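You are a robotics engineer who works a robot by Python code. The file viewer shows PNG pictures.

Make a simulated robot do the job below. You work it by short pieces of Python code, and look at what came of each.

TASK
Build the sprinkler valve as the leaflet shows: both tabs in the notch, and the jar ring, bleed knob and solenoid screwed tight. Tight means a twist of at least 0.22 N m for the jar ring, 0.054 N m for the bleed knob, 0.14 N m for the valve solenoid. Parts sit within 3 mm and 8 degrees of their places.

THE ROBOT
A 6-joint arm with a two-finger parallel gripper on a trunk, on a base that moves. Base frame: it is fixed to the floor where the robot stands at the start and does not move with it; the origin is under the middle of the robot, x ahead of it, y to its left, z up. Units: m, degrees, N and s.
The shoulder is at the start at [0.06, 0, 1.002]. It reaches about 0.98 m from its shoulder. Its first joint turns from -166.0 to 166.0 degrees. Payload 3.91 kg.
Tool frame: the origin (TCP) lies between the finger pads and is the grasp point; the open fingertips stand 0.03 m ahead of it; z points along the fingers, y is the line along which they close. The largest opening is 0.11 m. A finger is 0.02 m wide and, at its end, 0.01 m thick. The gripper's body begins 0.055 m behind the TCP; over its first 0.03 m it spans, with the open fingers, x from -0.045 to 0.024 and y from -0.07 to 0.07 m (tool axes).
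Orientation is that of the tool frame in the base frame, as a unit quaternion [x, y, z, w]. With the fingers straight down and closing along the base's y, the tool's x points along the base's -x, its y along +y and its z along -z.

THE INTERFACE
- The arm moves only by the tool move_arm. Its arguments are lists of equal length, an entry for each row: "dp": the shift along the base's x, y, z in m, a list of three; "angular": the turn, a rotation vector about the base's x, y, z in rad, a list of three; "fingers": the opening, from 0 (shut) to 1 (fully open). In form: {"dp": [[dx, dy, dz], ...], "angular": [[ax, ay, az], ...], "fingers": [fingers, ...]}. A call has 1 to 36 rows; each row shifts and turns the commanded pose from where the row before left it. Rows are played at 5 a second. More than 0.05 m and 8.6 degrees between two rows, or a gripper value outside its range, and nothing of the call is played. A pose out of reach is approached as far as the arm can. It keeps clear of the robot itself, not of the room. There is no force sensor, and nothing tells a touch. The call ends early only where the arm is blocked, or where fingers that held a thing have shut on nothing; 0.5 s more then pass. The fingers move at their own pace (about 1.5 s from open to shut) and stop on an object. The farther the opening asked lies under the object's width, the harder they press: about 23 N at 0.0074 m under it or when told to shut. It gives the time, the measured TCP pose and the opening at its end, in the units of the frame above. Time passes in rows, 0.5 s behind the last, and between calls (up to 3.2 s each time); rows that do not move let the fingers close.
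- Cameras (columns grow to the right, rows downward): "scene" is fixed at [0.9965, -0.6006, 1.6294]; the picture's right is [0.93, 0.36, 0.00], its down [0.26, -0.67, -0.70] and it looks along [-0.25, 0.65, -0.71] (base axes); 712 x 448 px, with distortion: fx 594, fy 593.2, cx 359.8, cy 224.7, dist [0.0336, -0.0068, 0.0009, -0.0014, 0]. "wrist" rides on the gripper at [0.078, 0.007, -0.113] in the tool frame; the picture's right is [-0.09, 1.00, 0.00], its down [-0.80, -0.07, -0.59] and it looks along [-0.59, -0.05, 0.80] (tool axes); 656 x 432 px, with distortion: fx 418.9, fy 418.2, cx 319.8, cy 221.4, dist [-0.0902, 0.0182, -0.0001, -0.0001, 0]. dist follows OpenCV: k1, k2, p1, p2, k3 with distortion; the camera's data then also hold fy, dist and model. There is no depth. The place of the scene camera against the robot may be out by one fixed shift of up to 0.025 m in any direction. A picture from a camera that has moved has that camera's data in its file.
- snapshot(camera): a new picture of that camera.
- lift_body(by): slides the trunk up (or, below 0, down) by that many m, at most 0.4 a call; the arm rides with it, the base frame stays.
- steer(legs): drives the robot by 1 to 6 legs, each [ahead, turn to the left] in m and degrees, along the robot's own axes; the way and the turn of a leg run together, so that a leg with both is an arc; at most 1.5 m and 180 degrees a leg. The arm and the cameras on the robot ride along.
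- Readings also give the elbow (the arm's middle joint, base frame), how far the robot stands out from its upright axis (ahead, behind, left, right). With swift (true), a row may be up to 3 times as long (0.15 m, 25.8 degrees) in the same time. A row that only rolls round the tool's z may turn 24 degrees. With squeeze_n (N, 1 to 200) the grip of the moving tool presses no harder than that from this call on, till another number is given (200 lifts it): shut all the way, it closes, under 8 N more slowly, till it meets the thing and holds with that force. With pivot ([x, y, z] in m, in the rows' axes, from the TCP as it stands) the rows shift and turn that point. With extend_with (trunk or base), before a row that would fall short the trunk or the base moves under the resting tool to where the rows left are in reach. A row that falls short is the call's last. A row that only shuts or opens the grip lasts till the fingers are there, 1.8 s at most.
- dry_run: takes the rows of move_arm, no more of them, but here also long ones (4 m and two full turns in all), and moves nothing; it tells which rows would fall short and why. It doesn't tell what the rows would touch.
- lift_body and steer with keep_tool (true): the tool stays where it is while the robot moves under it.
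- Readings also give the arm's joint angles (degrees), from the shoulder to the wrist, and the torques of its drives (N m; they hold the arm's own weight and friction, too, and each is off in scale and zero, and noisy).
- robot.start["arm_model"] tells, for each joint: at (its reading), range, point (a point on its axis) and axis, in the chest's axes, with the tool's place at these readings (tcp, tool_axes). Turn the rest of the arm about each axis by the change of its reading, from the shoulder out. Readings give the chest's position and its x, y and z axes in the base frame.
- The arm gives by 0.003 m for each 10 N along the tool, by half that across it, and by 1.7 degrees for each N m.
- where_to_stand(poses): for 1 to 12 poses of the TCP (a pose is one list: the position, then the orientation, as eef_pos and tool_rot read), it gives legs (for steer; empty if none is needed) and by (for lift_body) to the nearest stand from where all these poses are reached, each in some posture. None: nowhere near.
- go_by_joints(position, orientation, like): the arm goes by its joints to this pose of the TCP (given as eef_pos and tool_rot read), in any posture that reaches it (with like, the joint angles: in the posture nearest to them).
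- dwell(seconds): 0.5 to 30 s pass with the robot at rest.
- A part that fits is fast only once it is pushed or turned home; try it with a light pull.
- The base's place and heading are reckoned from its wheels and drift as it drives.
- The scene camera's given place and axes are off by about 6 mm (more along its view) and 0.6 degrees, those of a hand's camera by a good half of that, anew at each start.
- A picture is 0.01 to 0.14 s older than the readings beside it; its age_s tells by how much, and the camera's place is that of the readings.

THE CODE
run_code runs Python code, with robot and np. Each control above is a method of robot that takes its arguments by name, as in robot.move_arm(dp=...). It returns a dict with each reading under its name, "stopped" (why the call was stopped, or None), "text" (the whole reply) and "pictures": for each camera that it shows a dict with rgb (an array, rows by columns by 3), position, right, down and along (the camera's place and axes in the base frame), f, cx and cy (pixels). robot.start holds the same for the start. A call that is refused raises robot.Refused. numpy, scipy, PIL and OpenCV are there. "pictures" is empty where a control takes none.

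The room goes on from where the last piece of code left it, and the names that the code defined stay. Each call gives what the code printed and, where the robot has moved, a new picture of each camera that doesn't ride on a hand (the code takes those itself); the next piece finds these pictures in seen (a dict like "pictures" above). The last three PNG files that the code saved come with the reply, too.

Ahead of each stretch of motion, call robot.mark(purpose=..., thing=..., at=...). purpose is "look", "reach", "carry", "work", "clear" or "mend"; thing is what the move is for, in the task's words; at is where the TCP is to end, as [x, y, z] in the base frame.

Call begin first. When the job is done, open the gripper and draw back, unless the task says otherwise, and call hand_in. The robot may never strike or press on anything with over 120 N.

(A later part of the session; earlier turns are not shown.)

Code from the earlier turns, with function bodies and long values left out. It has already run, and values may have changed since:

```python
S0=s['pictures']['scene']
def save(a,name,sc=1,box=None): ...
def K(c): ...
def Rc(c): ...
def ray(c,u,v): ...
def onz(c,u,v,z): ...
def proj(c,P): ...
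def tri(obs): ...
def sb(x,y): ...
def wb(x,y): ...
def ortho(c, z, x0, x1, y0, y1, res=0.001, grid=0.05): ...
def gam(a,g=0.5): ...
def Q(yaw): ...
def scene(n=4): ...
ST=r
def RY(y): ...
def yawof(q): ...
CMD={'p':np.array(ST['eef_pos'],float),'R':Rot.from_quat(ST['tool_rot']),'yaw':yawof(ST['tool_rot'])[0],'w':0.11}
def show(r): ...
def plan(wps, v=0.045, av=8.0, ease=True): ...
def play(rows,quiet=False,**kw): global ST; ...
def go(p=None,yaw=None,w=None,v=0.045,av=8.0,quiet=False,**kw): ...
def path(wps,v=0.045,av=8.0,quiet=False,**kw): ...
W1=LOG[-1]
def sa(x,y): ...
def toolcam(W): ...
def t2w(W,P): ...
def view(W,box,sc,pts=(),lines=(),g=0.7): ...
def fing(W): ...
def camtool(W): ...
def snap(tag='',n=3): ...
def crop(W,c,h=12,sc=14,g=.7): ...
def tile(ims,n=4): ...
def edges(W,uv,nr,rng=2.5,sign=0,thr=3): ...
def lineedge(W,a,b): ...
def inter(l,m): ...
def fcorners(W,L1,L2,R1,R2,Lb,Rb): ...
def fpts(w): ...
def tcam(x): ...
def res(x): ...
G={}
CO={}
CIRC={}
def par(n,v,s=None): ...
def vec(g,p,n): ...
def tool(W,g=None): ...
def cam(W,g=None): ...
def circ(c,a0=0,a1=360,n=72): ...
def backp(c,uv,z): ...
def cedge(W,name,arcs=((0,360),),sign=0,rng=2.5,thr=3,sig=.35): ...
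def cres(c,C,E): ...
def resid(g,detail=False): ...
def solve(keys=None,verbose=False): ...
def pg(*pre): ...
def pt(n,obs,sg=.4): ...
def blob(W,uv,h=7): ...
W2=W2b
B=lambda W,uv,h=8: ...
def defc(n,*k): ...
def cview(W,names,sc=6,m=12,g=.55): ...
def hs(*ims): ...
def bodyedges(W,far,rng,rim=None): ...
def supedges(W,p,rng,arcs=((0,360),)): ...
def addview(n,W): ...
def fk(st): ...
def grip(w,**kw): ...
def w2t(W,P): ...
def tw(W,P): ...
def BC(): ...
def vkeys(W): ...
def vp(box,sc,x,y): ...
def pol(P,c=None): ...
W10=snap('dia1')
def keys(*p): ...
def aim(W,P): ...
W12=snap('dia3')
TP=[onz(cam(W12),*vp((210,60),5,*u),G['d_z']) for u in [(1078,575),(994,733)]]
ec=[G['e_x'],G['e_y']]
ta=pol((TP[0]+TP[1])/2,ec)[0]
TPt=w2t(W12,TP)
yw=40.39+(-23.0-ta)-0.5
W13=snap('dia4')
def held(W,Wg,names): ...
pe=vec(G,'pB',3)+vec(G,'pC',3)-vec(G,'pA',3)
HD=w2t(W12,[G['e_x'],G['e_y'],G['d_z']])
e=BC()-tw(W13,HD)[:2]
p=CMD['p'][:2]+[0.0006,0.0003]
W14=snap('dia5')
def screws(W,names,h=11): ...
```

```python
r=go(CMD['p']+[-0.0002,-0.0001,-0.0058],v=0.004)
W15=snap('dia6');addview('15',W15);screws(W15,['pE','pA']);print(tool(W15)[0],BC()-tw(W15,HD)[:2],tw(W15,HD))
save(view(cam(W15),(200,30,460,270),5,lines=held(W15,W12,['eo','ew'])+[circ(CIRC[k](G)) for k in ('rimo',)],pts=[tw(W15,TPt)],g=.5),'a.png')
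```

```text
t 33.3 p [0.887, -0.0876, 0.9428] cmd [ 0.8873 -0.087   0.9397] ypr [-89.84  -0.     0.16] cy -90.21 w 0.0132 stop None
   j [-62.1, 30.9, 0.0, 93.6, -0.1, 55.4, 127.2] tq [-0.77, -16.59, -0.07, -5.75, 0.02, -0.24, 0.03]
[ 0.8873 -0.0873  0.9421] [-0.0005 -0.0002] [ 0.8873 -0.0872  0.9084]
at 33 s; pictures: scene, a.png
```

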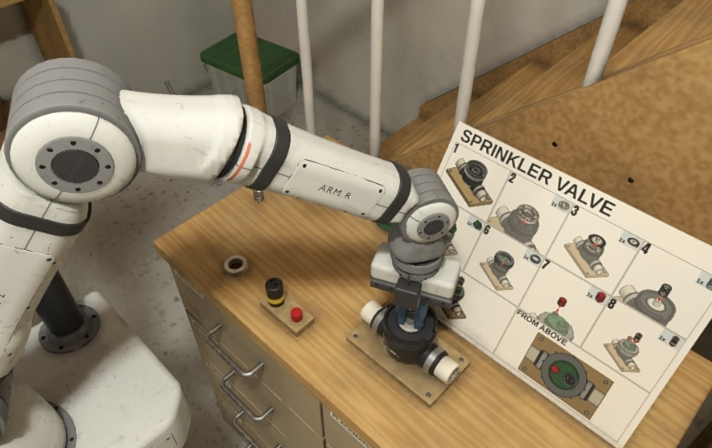

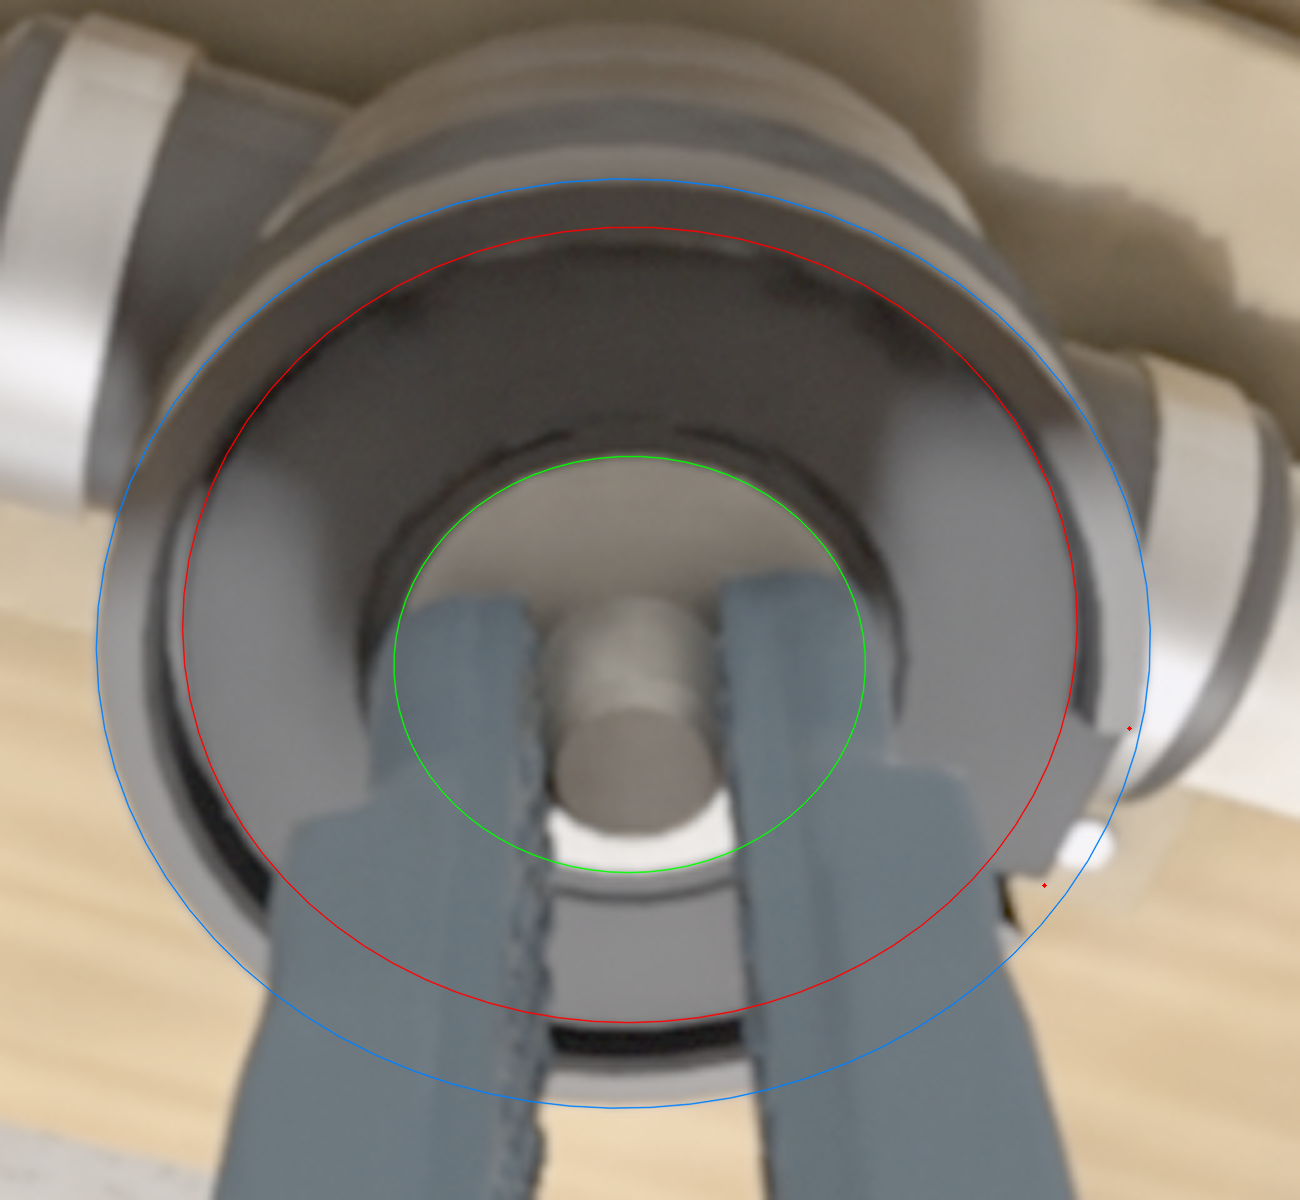

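```python
cS=cam(S0);c10=cam(W10)
st,e=tri([(cS,*sb(272,194)),(c10,*wb(1216,459))]);print(st,e)
sbm,e=tri([(cS,*sb(277,236)),(c10,*wb(1183,418))]);print(sbm,e)
robot.mark(purpose='clear',thing='diaphragm',at=[*BC(),0.975])
p=CMD['p']+[0,0,0.0025]
play(np.array([np.r_[p,CMD['yaw'],0],np.r_[p,CMD['yaw'],0.028]]))
sp=(st+sbm)/2
robot.mark(purpose='reach',thing='spring',at=[sp[0],sp[1],0.875])
r=path([([*CMD['p'][:2],0.968],None,0.03),([0.85,-0.068,0.99],-80,0.036),([0.56,0.115,0.965],-12,0.04),([sp[0],sp[1],0.915],0,0.04)],v=[.015,.03,.045,.03],av=8.4)
W16=snap('spr1');addview('16',W16);print(tool(W16)[0],fk(ST));save(gam(W16,.8),'a.png',2)
S16=scene();save(gam(S16,.5),'b.png',8,(365,285,455,375));save(W16,'c.png',10,(280,80,380,180))
```

```text
[0.508  0.1517 0.8492] [np.float64(0.0015), np.float64(0.0015)]
[0.508  0.151  0.8256] [np.float64(0.0013), np.float64(0.0013)]
t 34.0 p [0.887, -0.0881, 0.9439] cmd [ 0.8873 -0.087   0.9422] ypr [-89.84  -0.     0.16] cy -90.21 w 0.0277 stop None
   j [-62.1, 30.9, 0.0, 93.6, -0.1, 55.3, 127.2] tq [-0.53, -20.09, -0.18, -6.39, 0.16, 0.03, 0.01]
t 37.8 p [0.5069, 0.15, 0.9151] cmd [0.508  0.1514 0.915 ] ypr [ 0.23 -0.46 -0.23] cy 0.0 w 0.0387 stop None
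   j [-107.9, 35.5, 0.0, 90.4, -0.3, 54.3, 83.2] tq [-0.08, -23.15, -0.29, -7.24, 0.23, -0.07, -0.06]
[0.5073 0.1498 0.9152] [0.5089 0.15   0.9139]
at 38 s; pictures: scene, a.png, b.png, c.png
```

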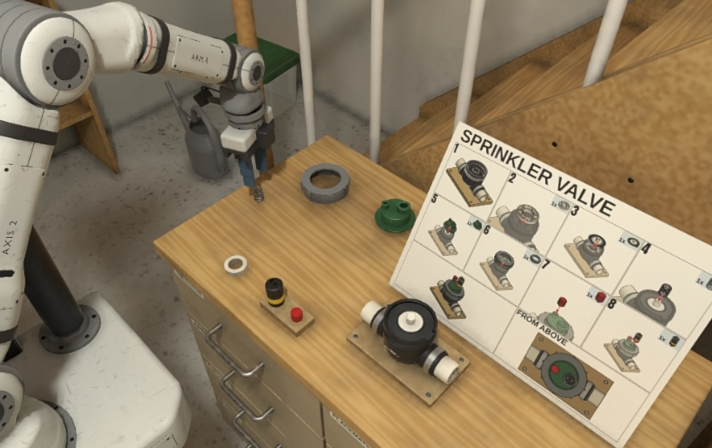

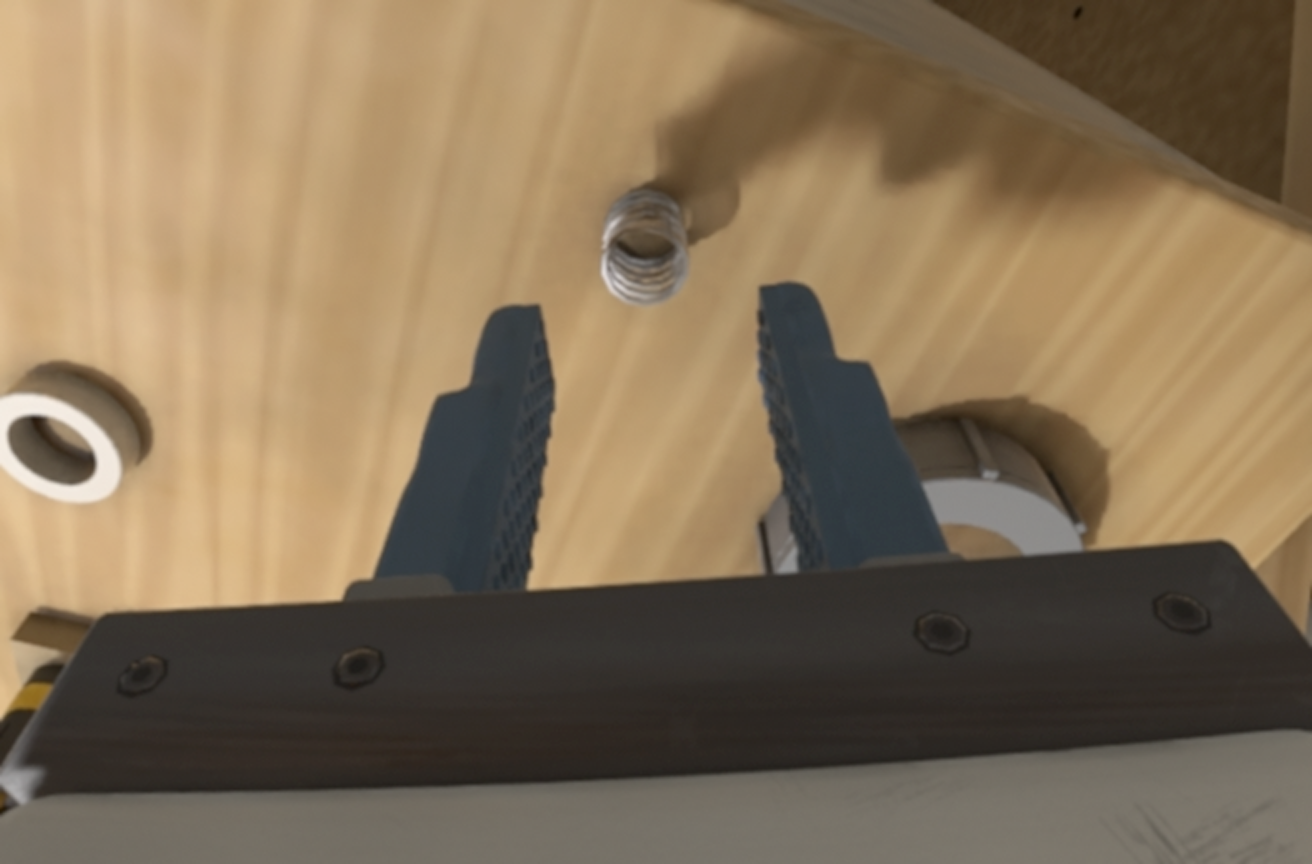

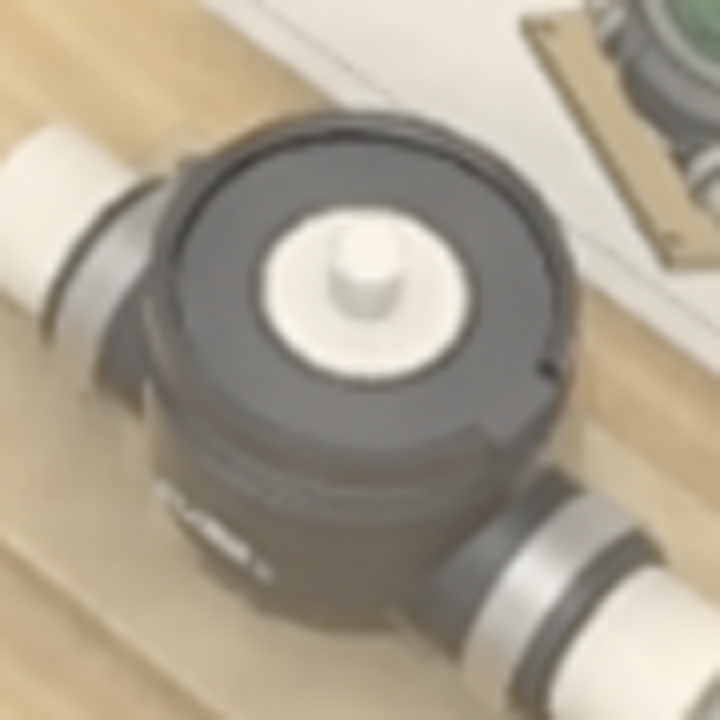

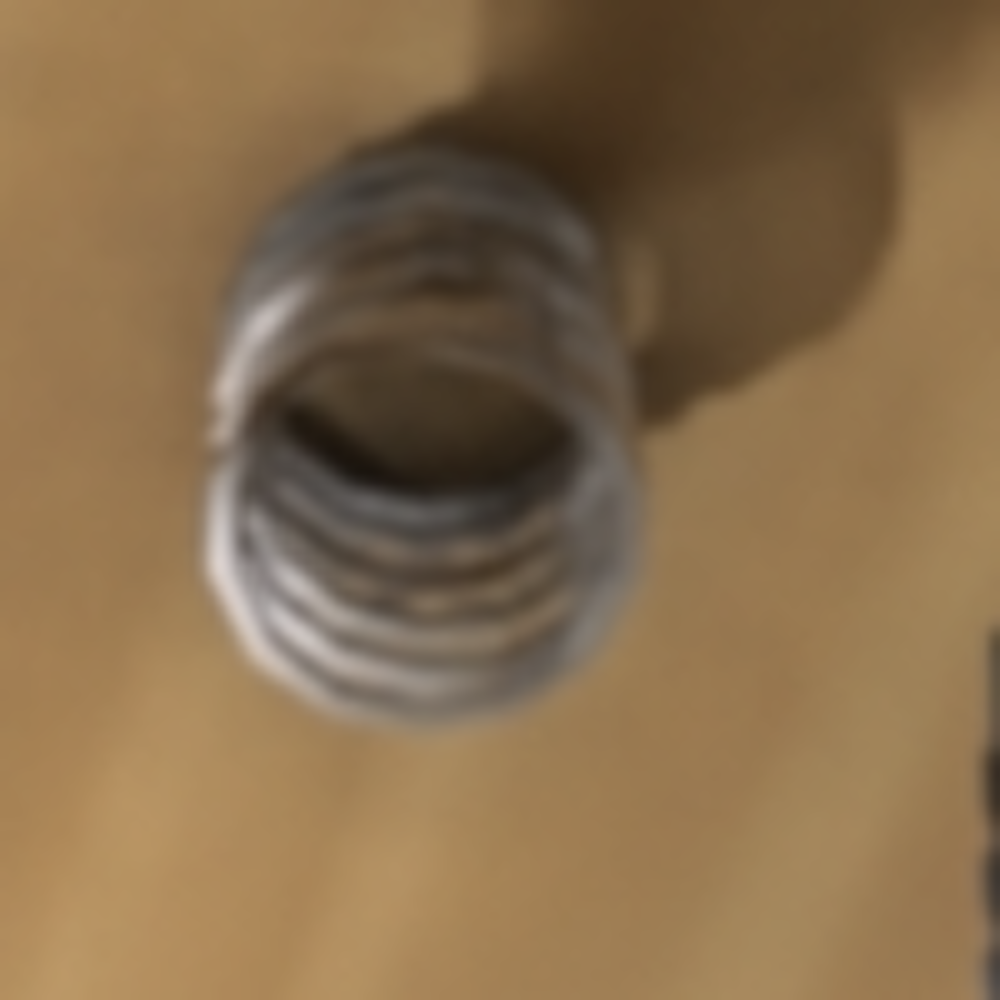

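```python
c16=cam(W16)
st,e=tri([(c16,*vp((280,80),10,425,525)),(c10,*wb(1216,459))]);print(st,e)
print(onz(c16,*vp((280,80),10,420,337),G['s_zb']),G['s_zb'])
for n,v in dict(g_x=st[0],g_y=st[1],g_z=st[2],g_r=.0095,g_ri=.0078).items(): par(n,v,.02)
defc('gt','g_x','g_y','g_z','g_r');defc('gb','g_x','g_y','s_zb','g_r');defc('gbi','g_x','g_y','s_zb','g_ri')
def manual(W,name,box,sc,pts,sig=.5): CO[(id(W),name)]=(W,name,np.array([vp(box,sc,*p) for p in pts]),sig)
manual(W16,'gt',(280,80),10,[(205,540),(250,660),(330,715),(430,732),(540,700),(620,620),(648,520)])
manual(W16,'gb',(280,80),10,[(232,280),(310,178),(420,142),(530,172),(600,250)])
manual(W16,'gbi',(280,80),10,[(300,440),(430,498),(560,455)])
manual(W10,'gt',(0,0),2,[(1249,452),(1240,474),(1213,488),(1192,483)],1);manual(W10,'gb',(0,0),2,[(1151,422),(1165,398),(1188,391)],1)
solve(keys('g_')+vkeys(W16));pg('g_','v16');print(tool(W16)[0])
save(hs(cview(W16,['gt','gb','gbi'],8,10,.9),cview(W10,['gt','gb'],8,10,.9),cview(S0,['gt','gb'],16,6,.9)),'a.png')
```

```text
[0.5081 0.148  0.8505] [np.float64(0.0001), np.float64(0.0001)]
[0.5079 0.1478 0.8293] 0.8293350519822529
v16_0=-0.0(0.4) v16_1=-0.1(0.5) v16_2=-0.0(0.6) v16_3=-0.1(1.4) v16_4=0.0(1.4) v16_5=-0.0(1.4) g_x=507.9(0.4) g_y=147.9(0.4) g_z=852.0(0.6) g_r=9.8(0.1) g_ri=8.5(0.3)
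[0.5073 0.1496 0.9151]
at 38 s; pictures: a.png
```

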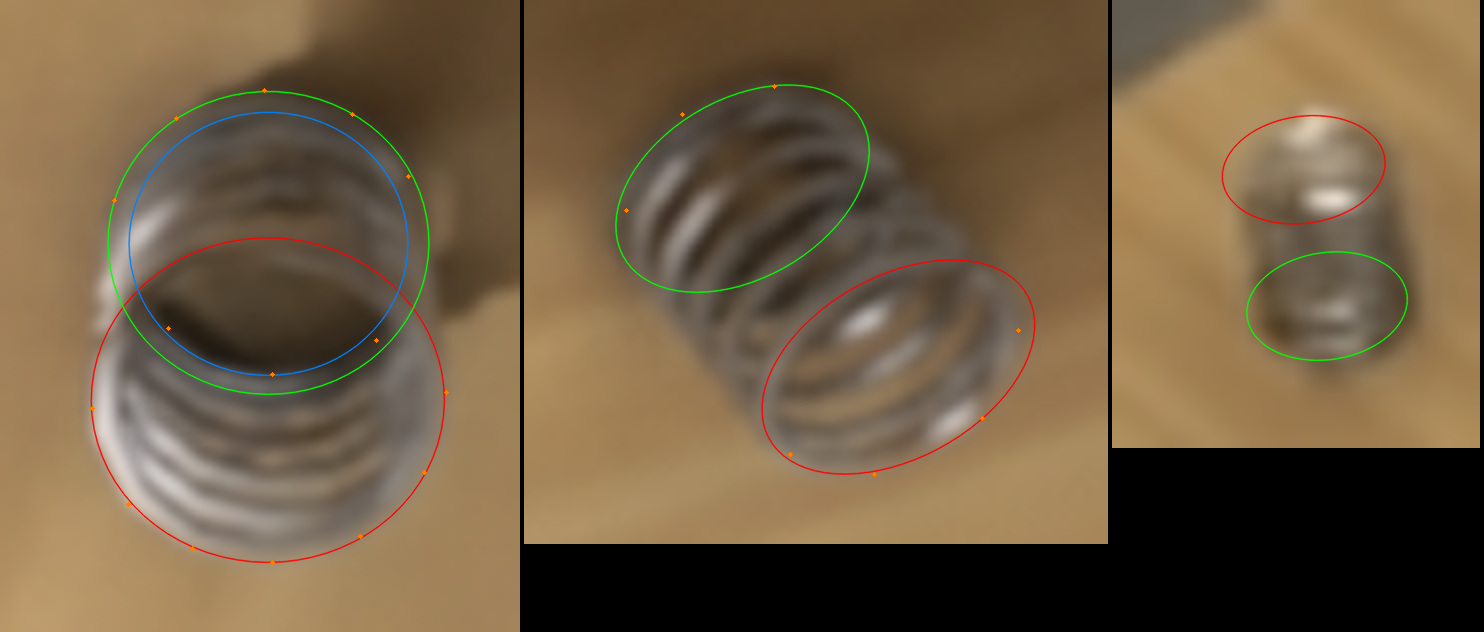

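```python
r=go(aim(W16,[G['g_x'],G['g_y'],0.870]),0,0.032,v=0.016)
W17=snap('spr2');addview('17',W17);print(tool(W17)[0],fk(ST))
save(cview(W17,['gt','gb','gbi'],7,45,.8),'a.png')
```

```text
t 39.0 p [0.5079, 0.1509, 0.8685] cmd [0.5086 0.1497 0.8699] ypr [ 0.11 -0.23 -0.  ] cy 0.0 w 0.0316 stop None
   j [-107.9, 38.9, 0.0, 92.2, -0.2, 48.9, 83.1] tq [-0.17, -23.4, 0.02, -6.73, 0.09, -0.13, 0.02]
[0.5069 0.1506 0.8686] [0.5086 0.1501 0.8693]
at 39 s; pictures: scene, a.png
```

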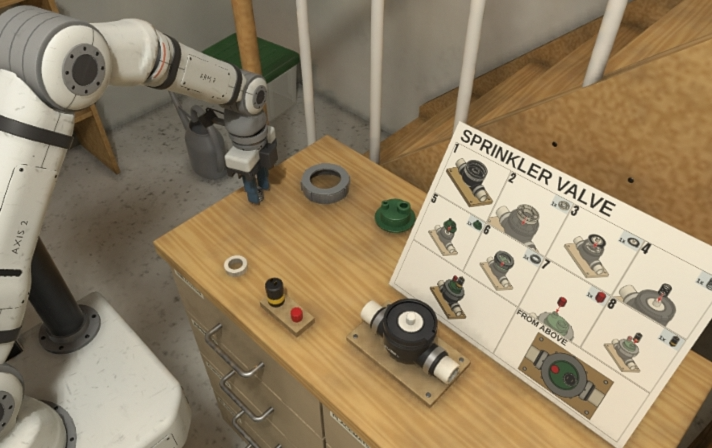

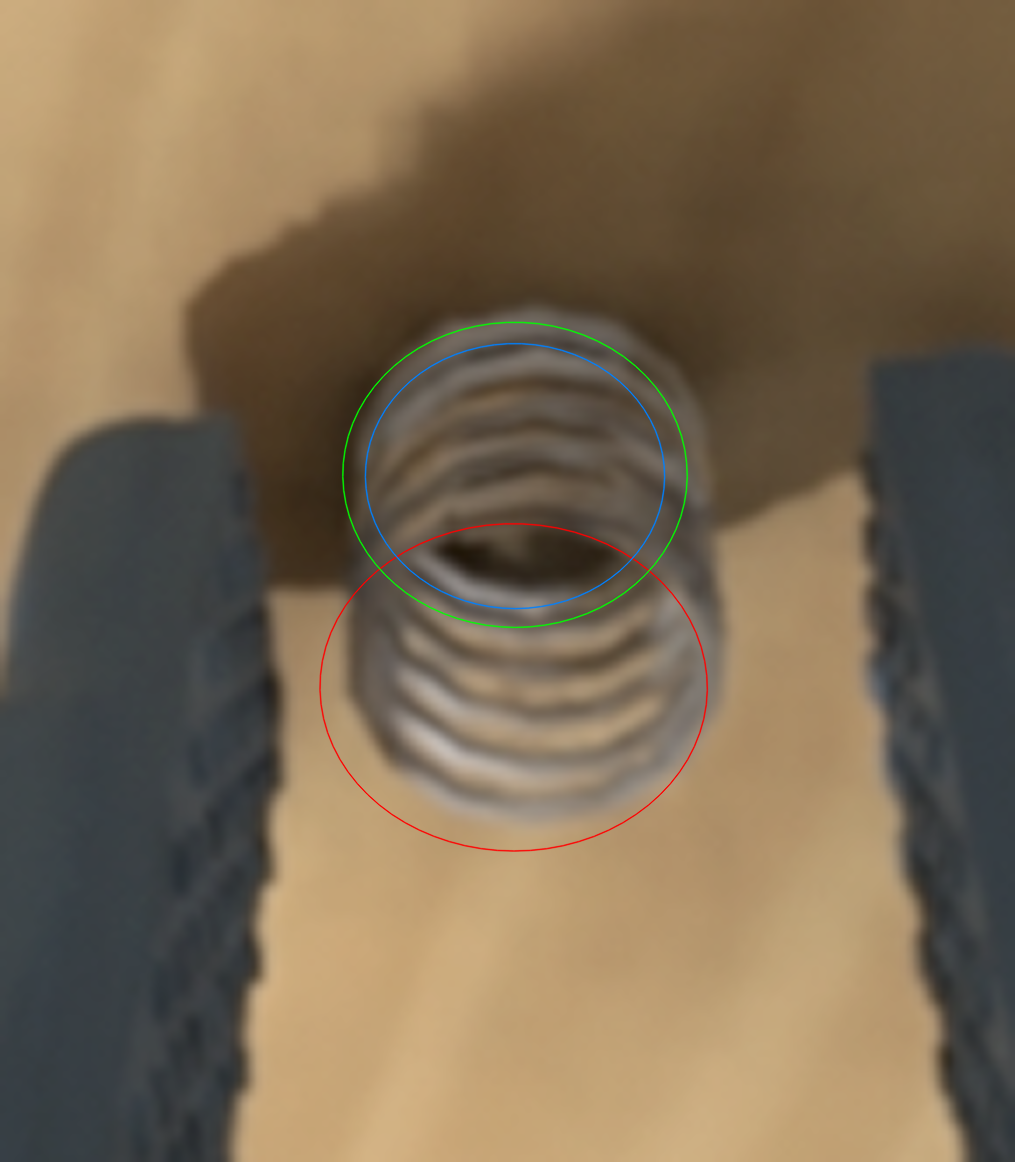

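```python
p=CMD['p']+[0.0,-0.0017,0.0]
r=play(np.array([np.r_[p,0,0.028],np.r_[p,0,0]]),squeeze_n=9)
W18=snap('spr3');addview('18',W18);print(tool(W18)[0],fk(ST))
save(gam(W18,.8),'a.png',10,(275,125,375,225))
```

```text
t 40.3 p [0.5085, 0.1478, 0.8698] cmd [0.5086 0.148  0.8699] ypr [ 0.11 -0.23 -0.  ] cy 0.0 w 0.0201 stop None
   j [-107.9, 38.7, 0.0, 92.7, -0.3, 48.6, 83.2] tq [-0.57, -22.83, -0.31, -6.53, 0.09, -0.05, -0.01]
[0.5081 0.1479 0.8693] [0.5086 0.1479 0.8687]
at 40 s; pictures: scene, a.png
```

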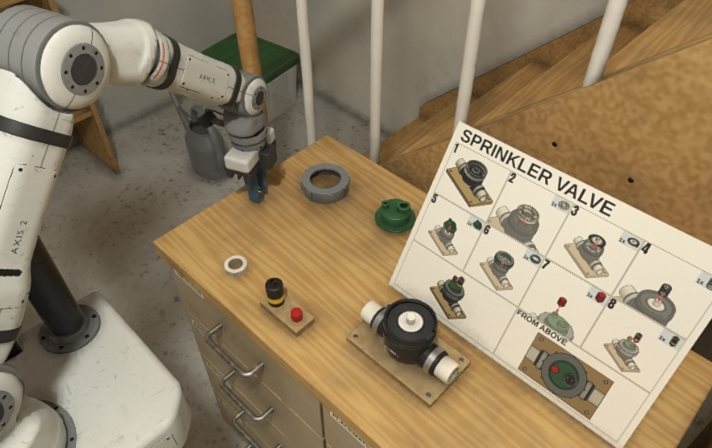

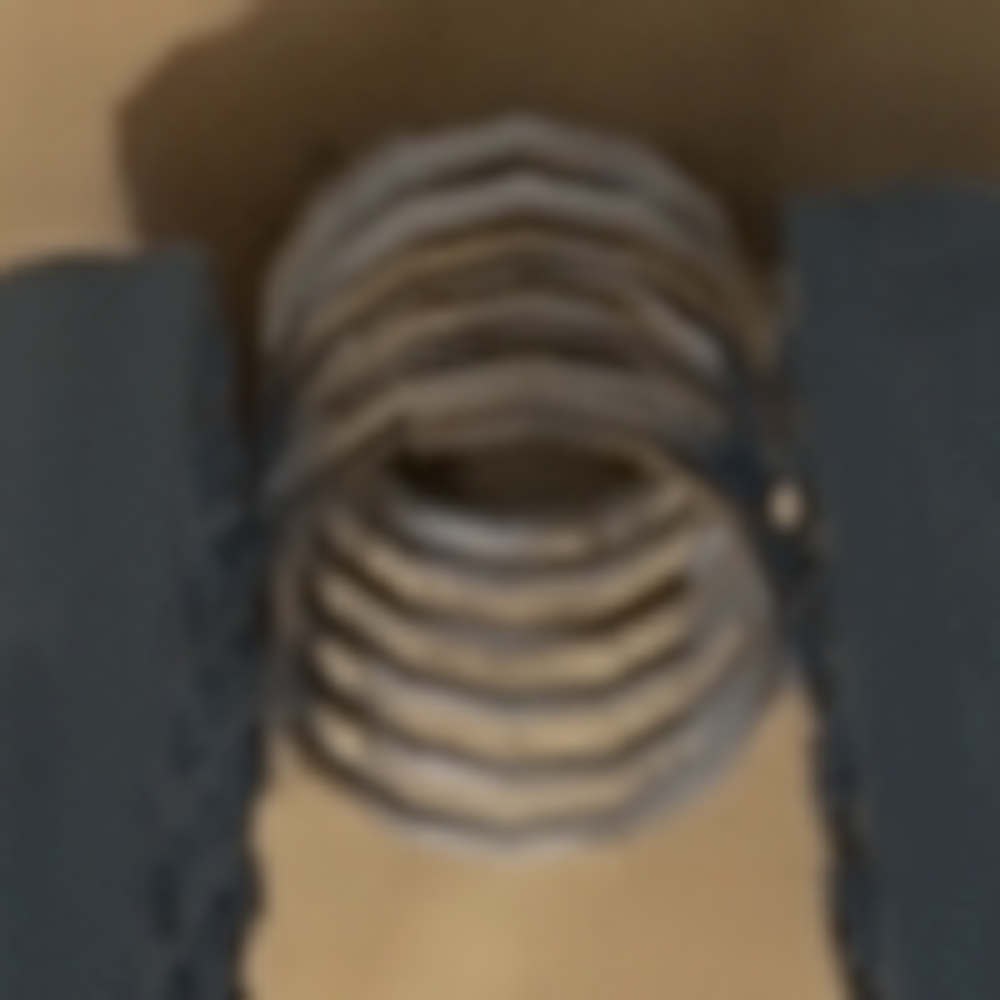

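```python
for n,v in dict(h_x=G['g_x'],h_y=G['g_y']).items(): par(n,v,.02)
defc('ht','h_x','h_y','g_z','g_r');defc('hb','h_x','h_y','s_zb','g_r');defc('hbi','h_x','h_y','s_zb','g_ri')
manual(W18,'ht',(275,125),10,[(255,620),(295,760),(400,845),(520,868),(640,838),(750,745),(790,620)])
manual(W18,'hb',(275,125),10,[(268,300),(320,190),(410,130),(520,110),(640,135),(725,200),(765,310)])
solve(keys('g_','h_')+vkeys(W16));pg('g_','h_')
HG=w2t(W18,[G['h_x'],G['h_y'],G['s_zb']]);print(HG)
robot.mark(purpose='carry',thing='spring onto the diaphragm pin',at=[*BC(),0.95])
r=path([([0.511,0.146,0.90],0,None),([0.57,0.11,0.965],0,None),([0.85,-0.066,0.995],0,None),([*BC(),0.985],0,None)],v=[.025,.04,.045,.03])
W19=snap('spr4');addview('19',W19);print(tool(W19)[0],fk(ST))
for n,v in dict(i_x=G['b_x'],i_y=G['b_y'],i_z=.9093,i_zp=.9215).items(): par(n,v,.02)
defc('iw','i_x','i_y','i_z','d_rw')
save(view(cam(W19),(220,10,440,240),5,lines=held(W19,W18,['ht','hb'])+[circ(CIRC[k](G)) for k in ('rimo','iw')],g=.7),'a.png');save(W19,'b.png',2)
```

```text
g_x=507.9(0.4) g_y=147.8(0.4) g_z=852.3(0.4) g_r=9.7(0.1) g_ri=8.6(0.2) h_x=508.7(0.2) h_y=148.0(0.1)
[-0.0005  0.0001  0.04  ]
t 43.5 p [0.8862, -0.0873, 0.9839] cmd [ 0.8867 -0.0874  0.985 ] ypr [ 0.11 -0.11 -0.  ] cy 0.0 w 0.0201 stop None
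   j [-62.1, 28.2, 0.0, 91.0, -0.1, 60.7, 37.2] tq [-0.79, -20.98, 0.07, -7.53, 0.01, -0.09, 0.09]
[ 0.8863 -0.0873  0.9847] [ 0.887  -0.0878  0.9837]
at 44 s; pictures: scene, a.png, b.png
```

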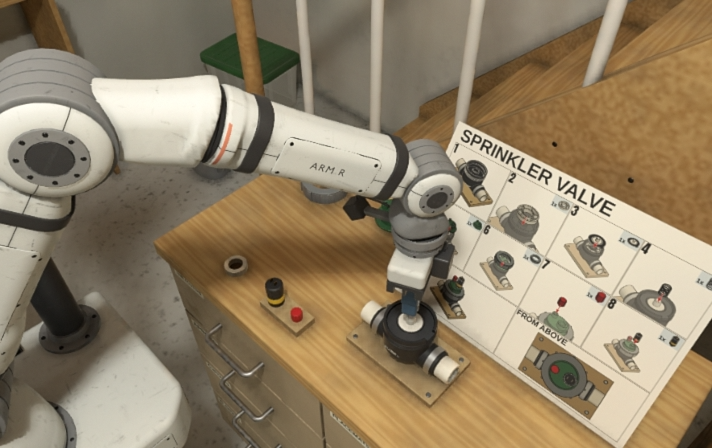

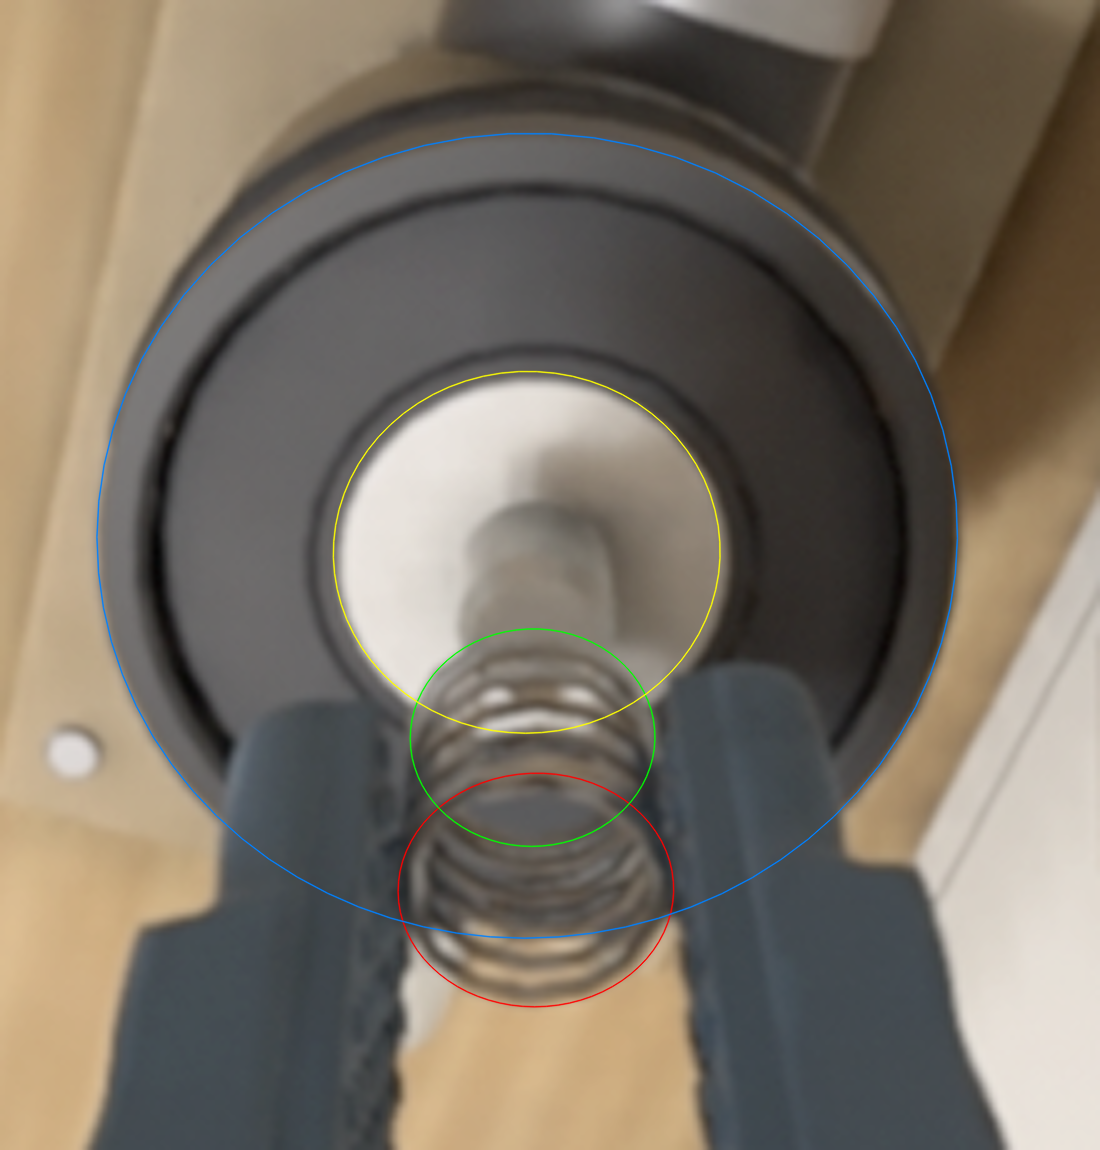

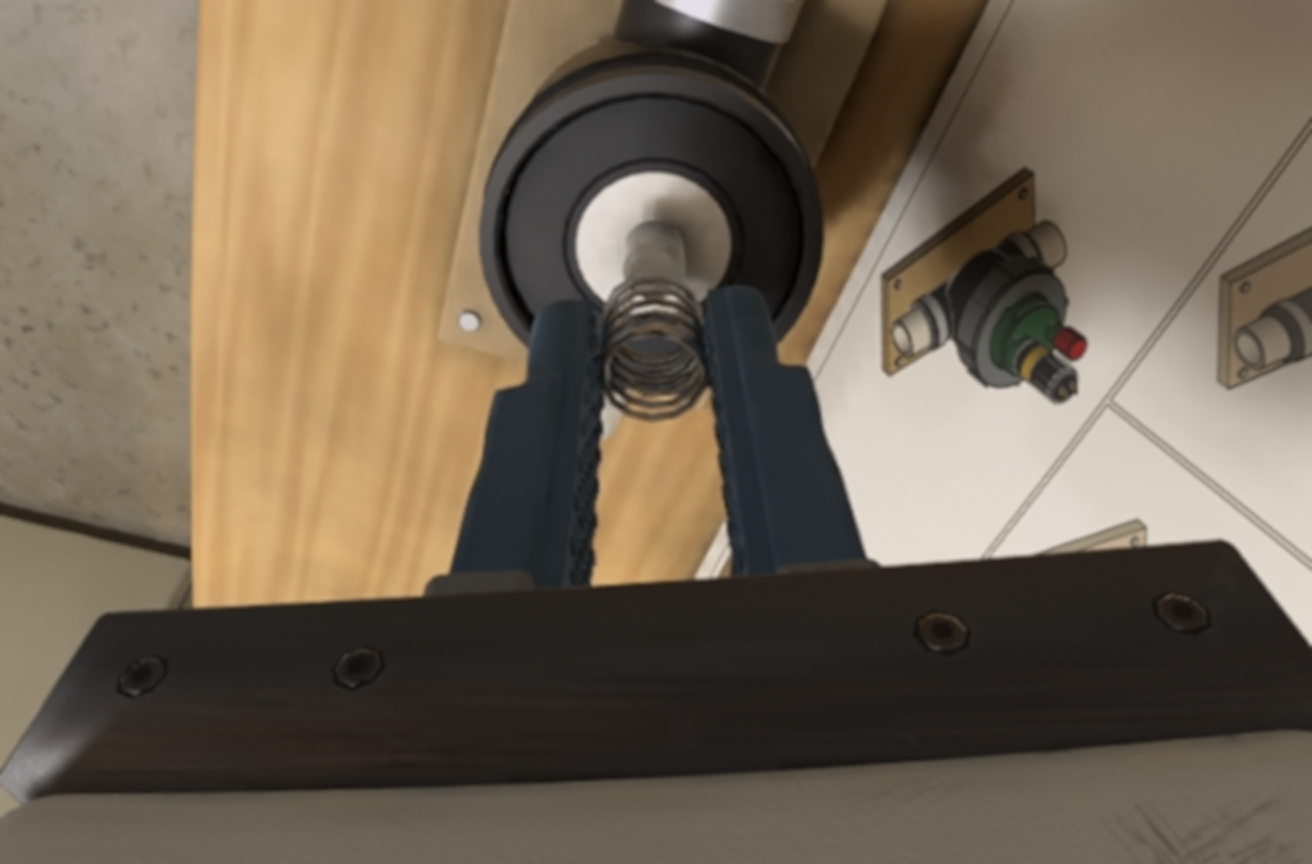

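```python
par('i_z',.9093,.0004)
cedge(W19,'iw',[(50,310)],-1,3);cedge(S16,'iw',[(0,360)],-1,2)
cedge(W19,'rimo',[(245,295),(65,110)],1,2);screws(W19,['pB'],9)
solve(keys('i_')+vkeys(W19));pg('i_','v19')
e=np.array([G['i_x'],G['i_y']])-tw(W19,HG)[:2];print(e,tool(W19)[0])
p=CMD['p'][:2]+e
r=go(np.r_[p,0.964],v=0.012)
W20=snap('spr5');addview('20',W20)
for rng in (3.5,1.5):
    cedge(W20,'iw',[(95,265)],-1,rng);cedge(W20,'rimo',[(250,290),(70,110)],1,rng);solve(vkeys(W20))
screws(W20,['pB'],10)
e=np.array([G['i_x'],G['i_y']])-tw(W20,HG)[:2];print(e,tool(W20)[0],tw(W20,HG))
save(view(cam(W20),(220,10,440,240),5,lines=held(W20,W18,['ht','hb'])+[circ(CIRC[k](G)) for k in ('rimo','iw')],g=.7),'a.png')
```

```text
v19_0=0.0(0.2) v19_1=-0.1(0.1) v19_2=-0.5(0.2) v19_3=0.2(1.3) v19_4=-0.2(1.3) v19_5=0.3(1.3) i_x=887.2(0.2) i_y=-86.8(0.1) i_z=910.2(0.3) i_zp=921.5(20.0)
[0.0003 0.0005] [ 0.8863 -0.0874  0.9842]
t 44.5 p [0.8879, -0.087, 0.9637] cmd [ 0.887  -0.0869  0.964 ] ypr [ 0.11 -0.23 -0.  ] cy 0.0 w 0.0201 stop None
   j [-62.2, 29.5, 0.0, 92.2, -0.1, 58.1, 37.3] tq [-0.24, -21.53, -0.03, -7.29, 0.06, -0.08, 0.01]
[-0.0001  0.    ] [ 0.8867 -0.0869  0.9639] [ 0.8873 -0.0868  0.924 ]
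at 44 s; pictures: scene, a.png
```

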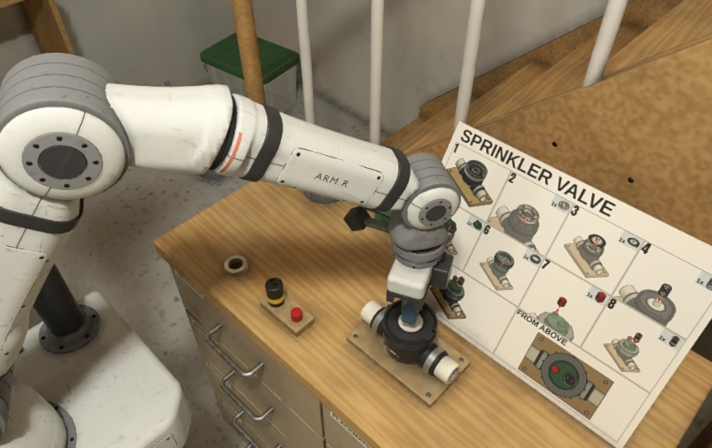

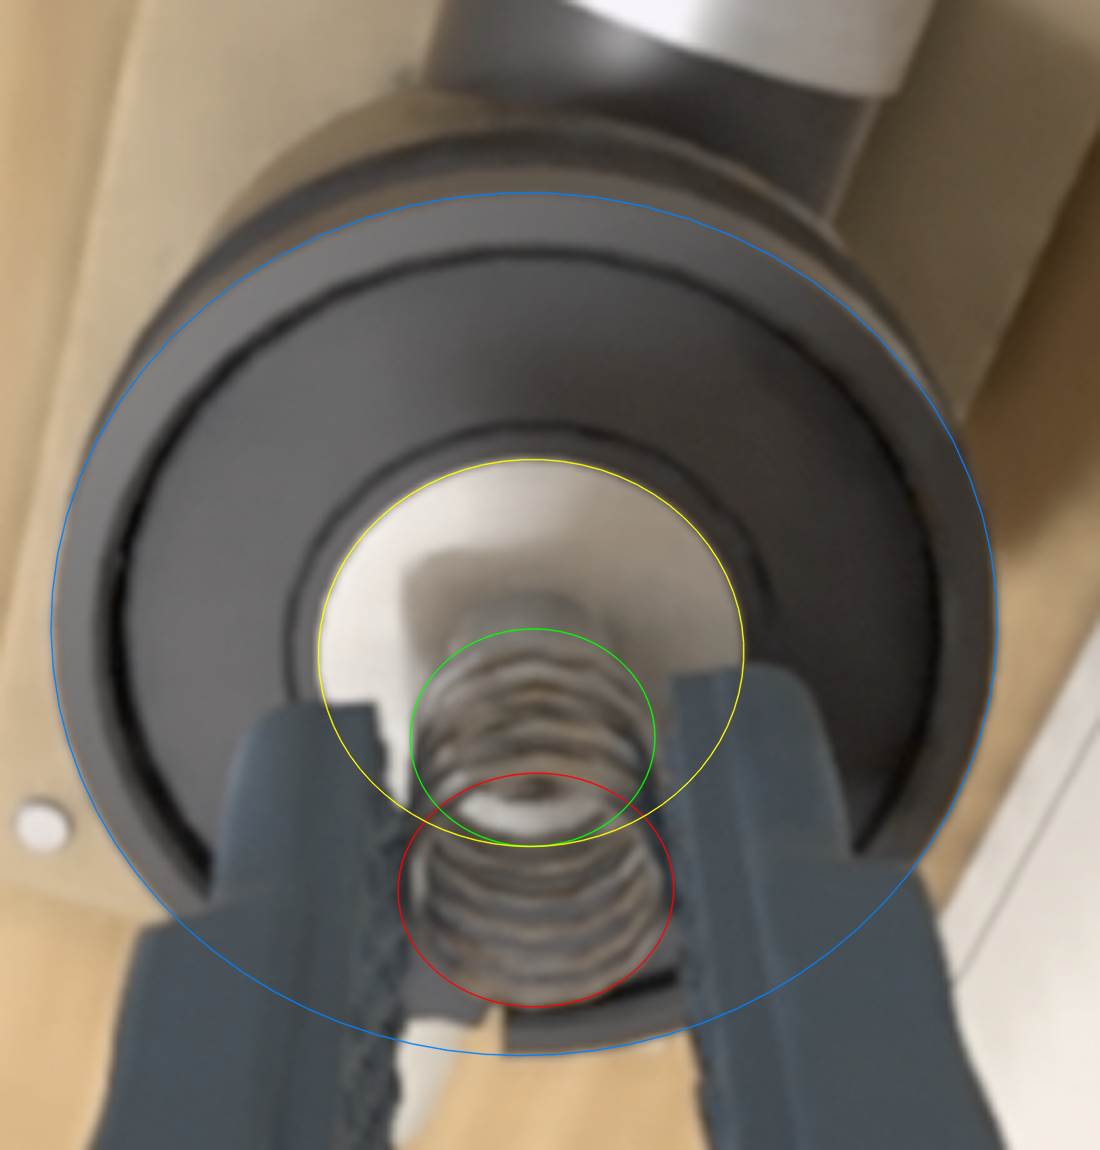

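```python
r=go(np.r_[CMD['p'][:2],0.9482],v=0.006)
W21=snap('spr6');addview('21',W21)
for rng in (3.5,1.5):
    cedge(W21,'iw',[(115,245)],-1,rng);cedge(W21,'rimo',[(250,290),(70,110)],1,rng);solve(vkeys(W21))
screws(W21,['pB'],10)
e=np.array([G['i_x'],G['i_y']])-tw(W21,HG)[:2];print(e,tool(W21)[0],tw(W21,HG))
save(view(cam(W21),(220,30,440,250),5,lines=held(W21,W18,['ht','hb'])+[circ(CIRC[k](G)) for k in ('rimo','iw')],g=.7),'a.png')
cS=cam(S0);c1=cam(W1)
sp_,e=tri([(cS,*vp((290,155),9,1025,456)),(c1,*wb(1276,521))]);print(sp_,e)
bp_=onz(cS,*vp((290,155),9,856,434),sp_[2]);print(bp_,pol(sp_,bp_))
for z in (.829,.834,.84): print(onz(cS,*vp((290,155),9,946,568),z))
```

```text
t 45.4 p [0.8859, -0.0881, 0.9508] cmd [ 0.887  -0.0869  0.9482] ypr [ 0.11 -0.23 -0.  ] cy 0.0 w 0.0201 stop None
   j [-62.2, 30.3, 0.0, 93.2, -0.1, 56.3, 37.4] tq [-0.02, -17.39, 0.04, -6.27, 0.16, -0.05, -0.06]
[0.0007 0.0004] [ 0.8859 -0.0873  0.9508] [ 0.8865 -0.0872  0.9109]
[0.7937 0.1878 0.8661] [np.float64(0.0007), np.float64(0.0007)]
[0.7584 0.183  0.8661] (7.7, 0.0356)
[0.778  0.1878 0.829 ]
[0.7794 0.183  0.834 ]
[0.781  0.1772 0.84  ]
at 45 s; pictures: scene, a.png
```

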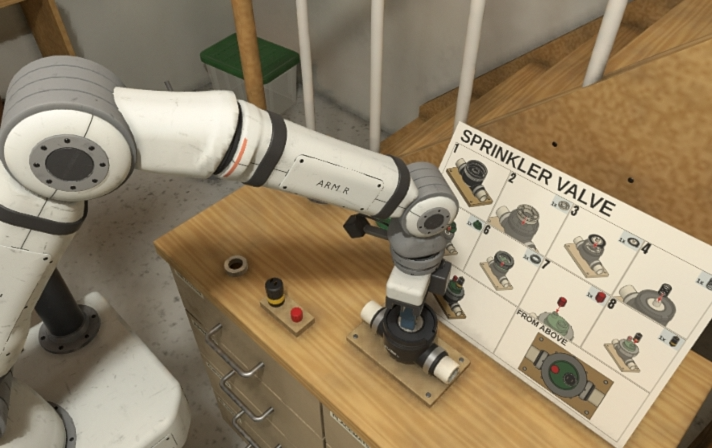

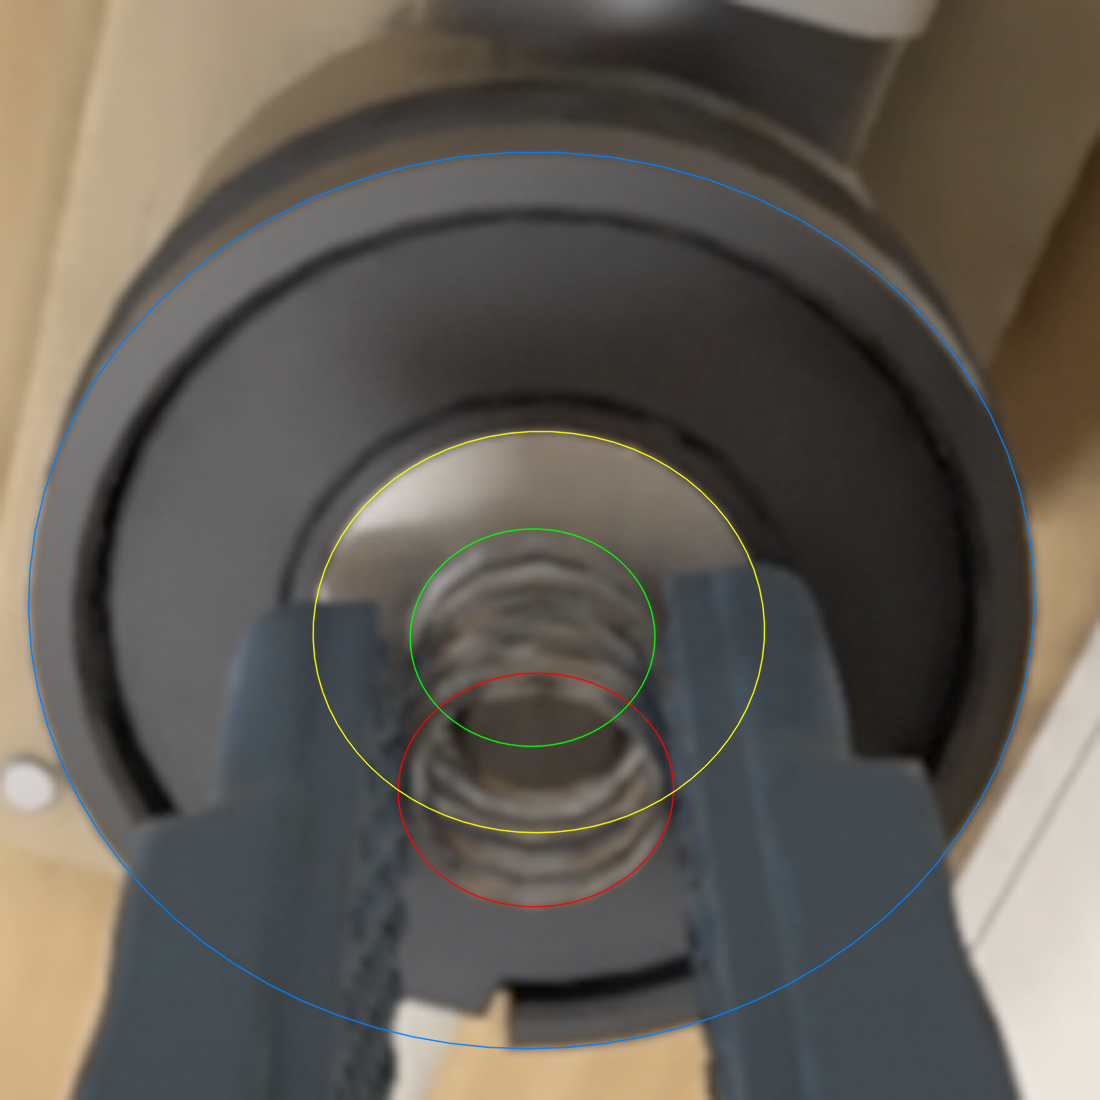

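```python
c2=cam(W2);LC=onz(c2,*wb(626,437),.829);L2=onz(c2,*wb(755,573),.829);L3=onz(c2,*wb(400,572),.829);print(LC,pol(L2,LC),pol(L3,LC))
LT=np.array([np.cos(np.radians(-23)),np.sin(np.radians(-23)),0]);LN=np.array([-LT[1],LT[0],0])
o,d=ray(cS,380+318/4,110+45/4); tl=o+d*((LC-o)@LT)/(d@LT); print(tl,(tl-LC)@LN)
def boxp(x0,x1,y0,y1,z0,z1): return np.array([[x,y,z] for x in np.linspace(x0,x1,4) for y in np.linspace(y0,y1,5) for z in np.linspace(z0,z1,3)])
def leafclear(rows,hr=0,hz=0.04):
    sl=(tl-LC)@LN/(tl[2]-LC[2]);out=[]
    for x in rows:
        h=max(x[4]/2,hr)+.025
        P=np.vstack([boxp(-.01,.01,-h,h,-.055,.033),boxp(-.045,.024,-.07,.07,-.11,-.055),boxp(-.065,0,-.025,.025,-.12,-.07),boxp(.06,.105,-.02,.035,-.14,-.09),circ([0,0,-.12,.055],n=12),circ([0,0,-.2,.065],n=12),circ([0,0,hz,hr],n=24)])
        P=RY(x[3]).apply(P)+x[:3]-LC
        a=-P@LT;b=(P[:,2]*sl-P@LN)/np.hypot(1,sl);c=P[:,2]-(tl[2]-LC[2])
        out.append(np.hypot(np.maximum(a,0),np.maximum(np.maximum(b,c),0)).min())
    return np.round(out,3)
old=dict(CMD);CMD['w']=.034
rows=plan([([*CMD['p'][:2],0.978],None,0.036),([0.865,-0.08,0.992],0,0.045),([0.775,-0.03,0.99],3,0.06),([0.74,0.055,0.98],6,0.07),([0.76,0.15,0.96],8,0.075),([0.777,0.185,0.94],8,0.075)],v=[.015,.025,.045,.045,.045,.03]);CMD.update(old)
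print(leafclear(rows),leafclear([[.779,.185,.87,8,.075]]))
```

```text
[0.8195 0.0297 0.829 ] (66.6, 0.0938) (-24.2, 0.1271)
[0.8777 0.1668 1.0914] 0.14891199966768462
[0.079 0.086 0.091 0.094 0.088 0.084 0.081 0.079 0.066 0.049 0.035 0.031
 0.025] [0.023]
at 45 s; pictures: none, as the robot has not moved
```

```python
robot.mark(purpose='clear',thing='spring',at=[*BC(),0.985])
p=CMD['p']+[0,0,0.0025]
play(np.array([np.r_[p,CMD['yaw'],0],np.r_[p,CMD['yaw'],0.034]]),quiet=True)
robot.mark(purpose='reach',thing='bonnet',at=[0.779,0.185,0.872])
r=path([([*CMD['p'][:2],0.978],None,0.036),([0.865,-0.08,0.992],0,0.045),([0.775,-0.03,0.99],3,0.06),([0.74,0.055,0.98],6,0.07),([0.76,0.15,0.96],8,0.075),([0.777,0.185,0.935],8,0.075)],v=[.015,.025,.045,.045,.045,.03])
W22=snap('bon1');addview('22',W22);print(tool(W22)[0],fk(ST));save(gam(W22,.8),'a.png',2)
S22=scene();save(gam(S22,.6),'b.png',8,(365,285,455,375));save(gam(W22,.7),'c.png',6,(230,20,420,200))
```

```text
t 49.1 p [0.7767, 0.1829, 0.9359] cmd [0.777 0.185 0.935] ypr [8.26 0.11 0.12] cy 8.0 w 0.0754 stop None
   j [-85.9, 51.9, 0.0, 56.2, 0.2, 71.9, 52.9] tq [-0.07, -27.89, 0.04, -8.03, 0.08, -0.11, -0.02]
[0.7758 0.1836 0.9359] [0.7762 0.185  0.9345]
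at 49 s; pictures: scene, a.png, b.png, c.png
```

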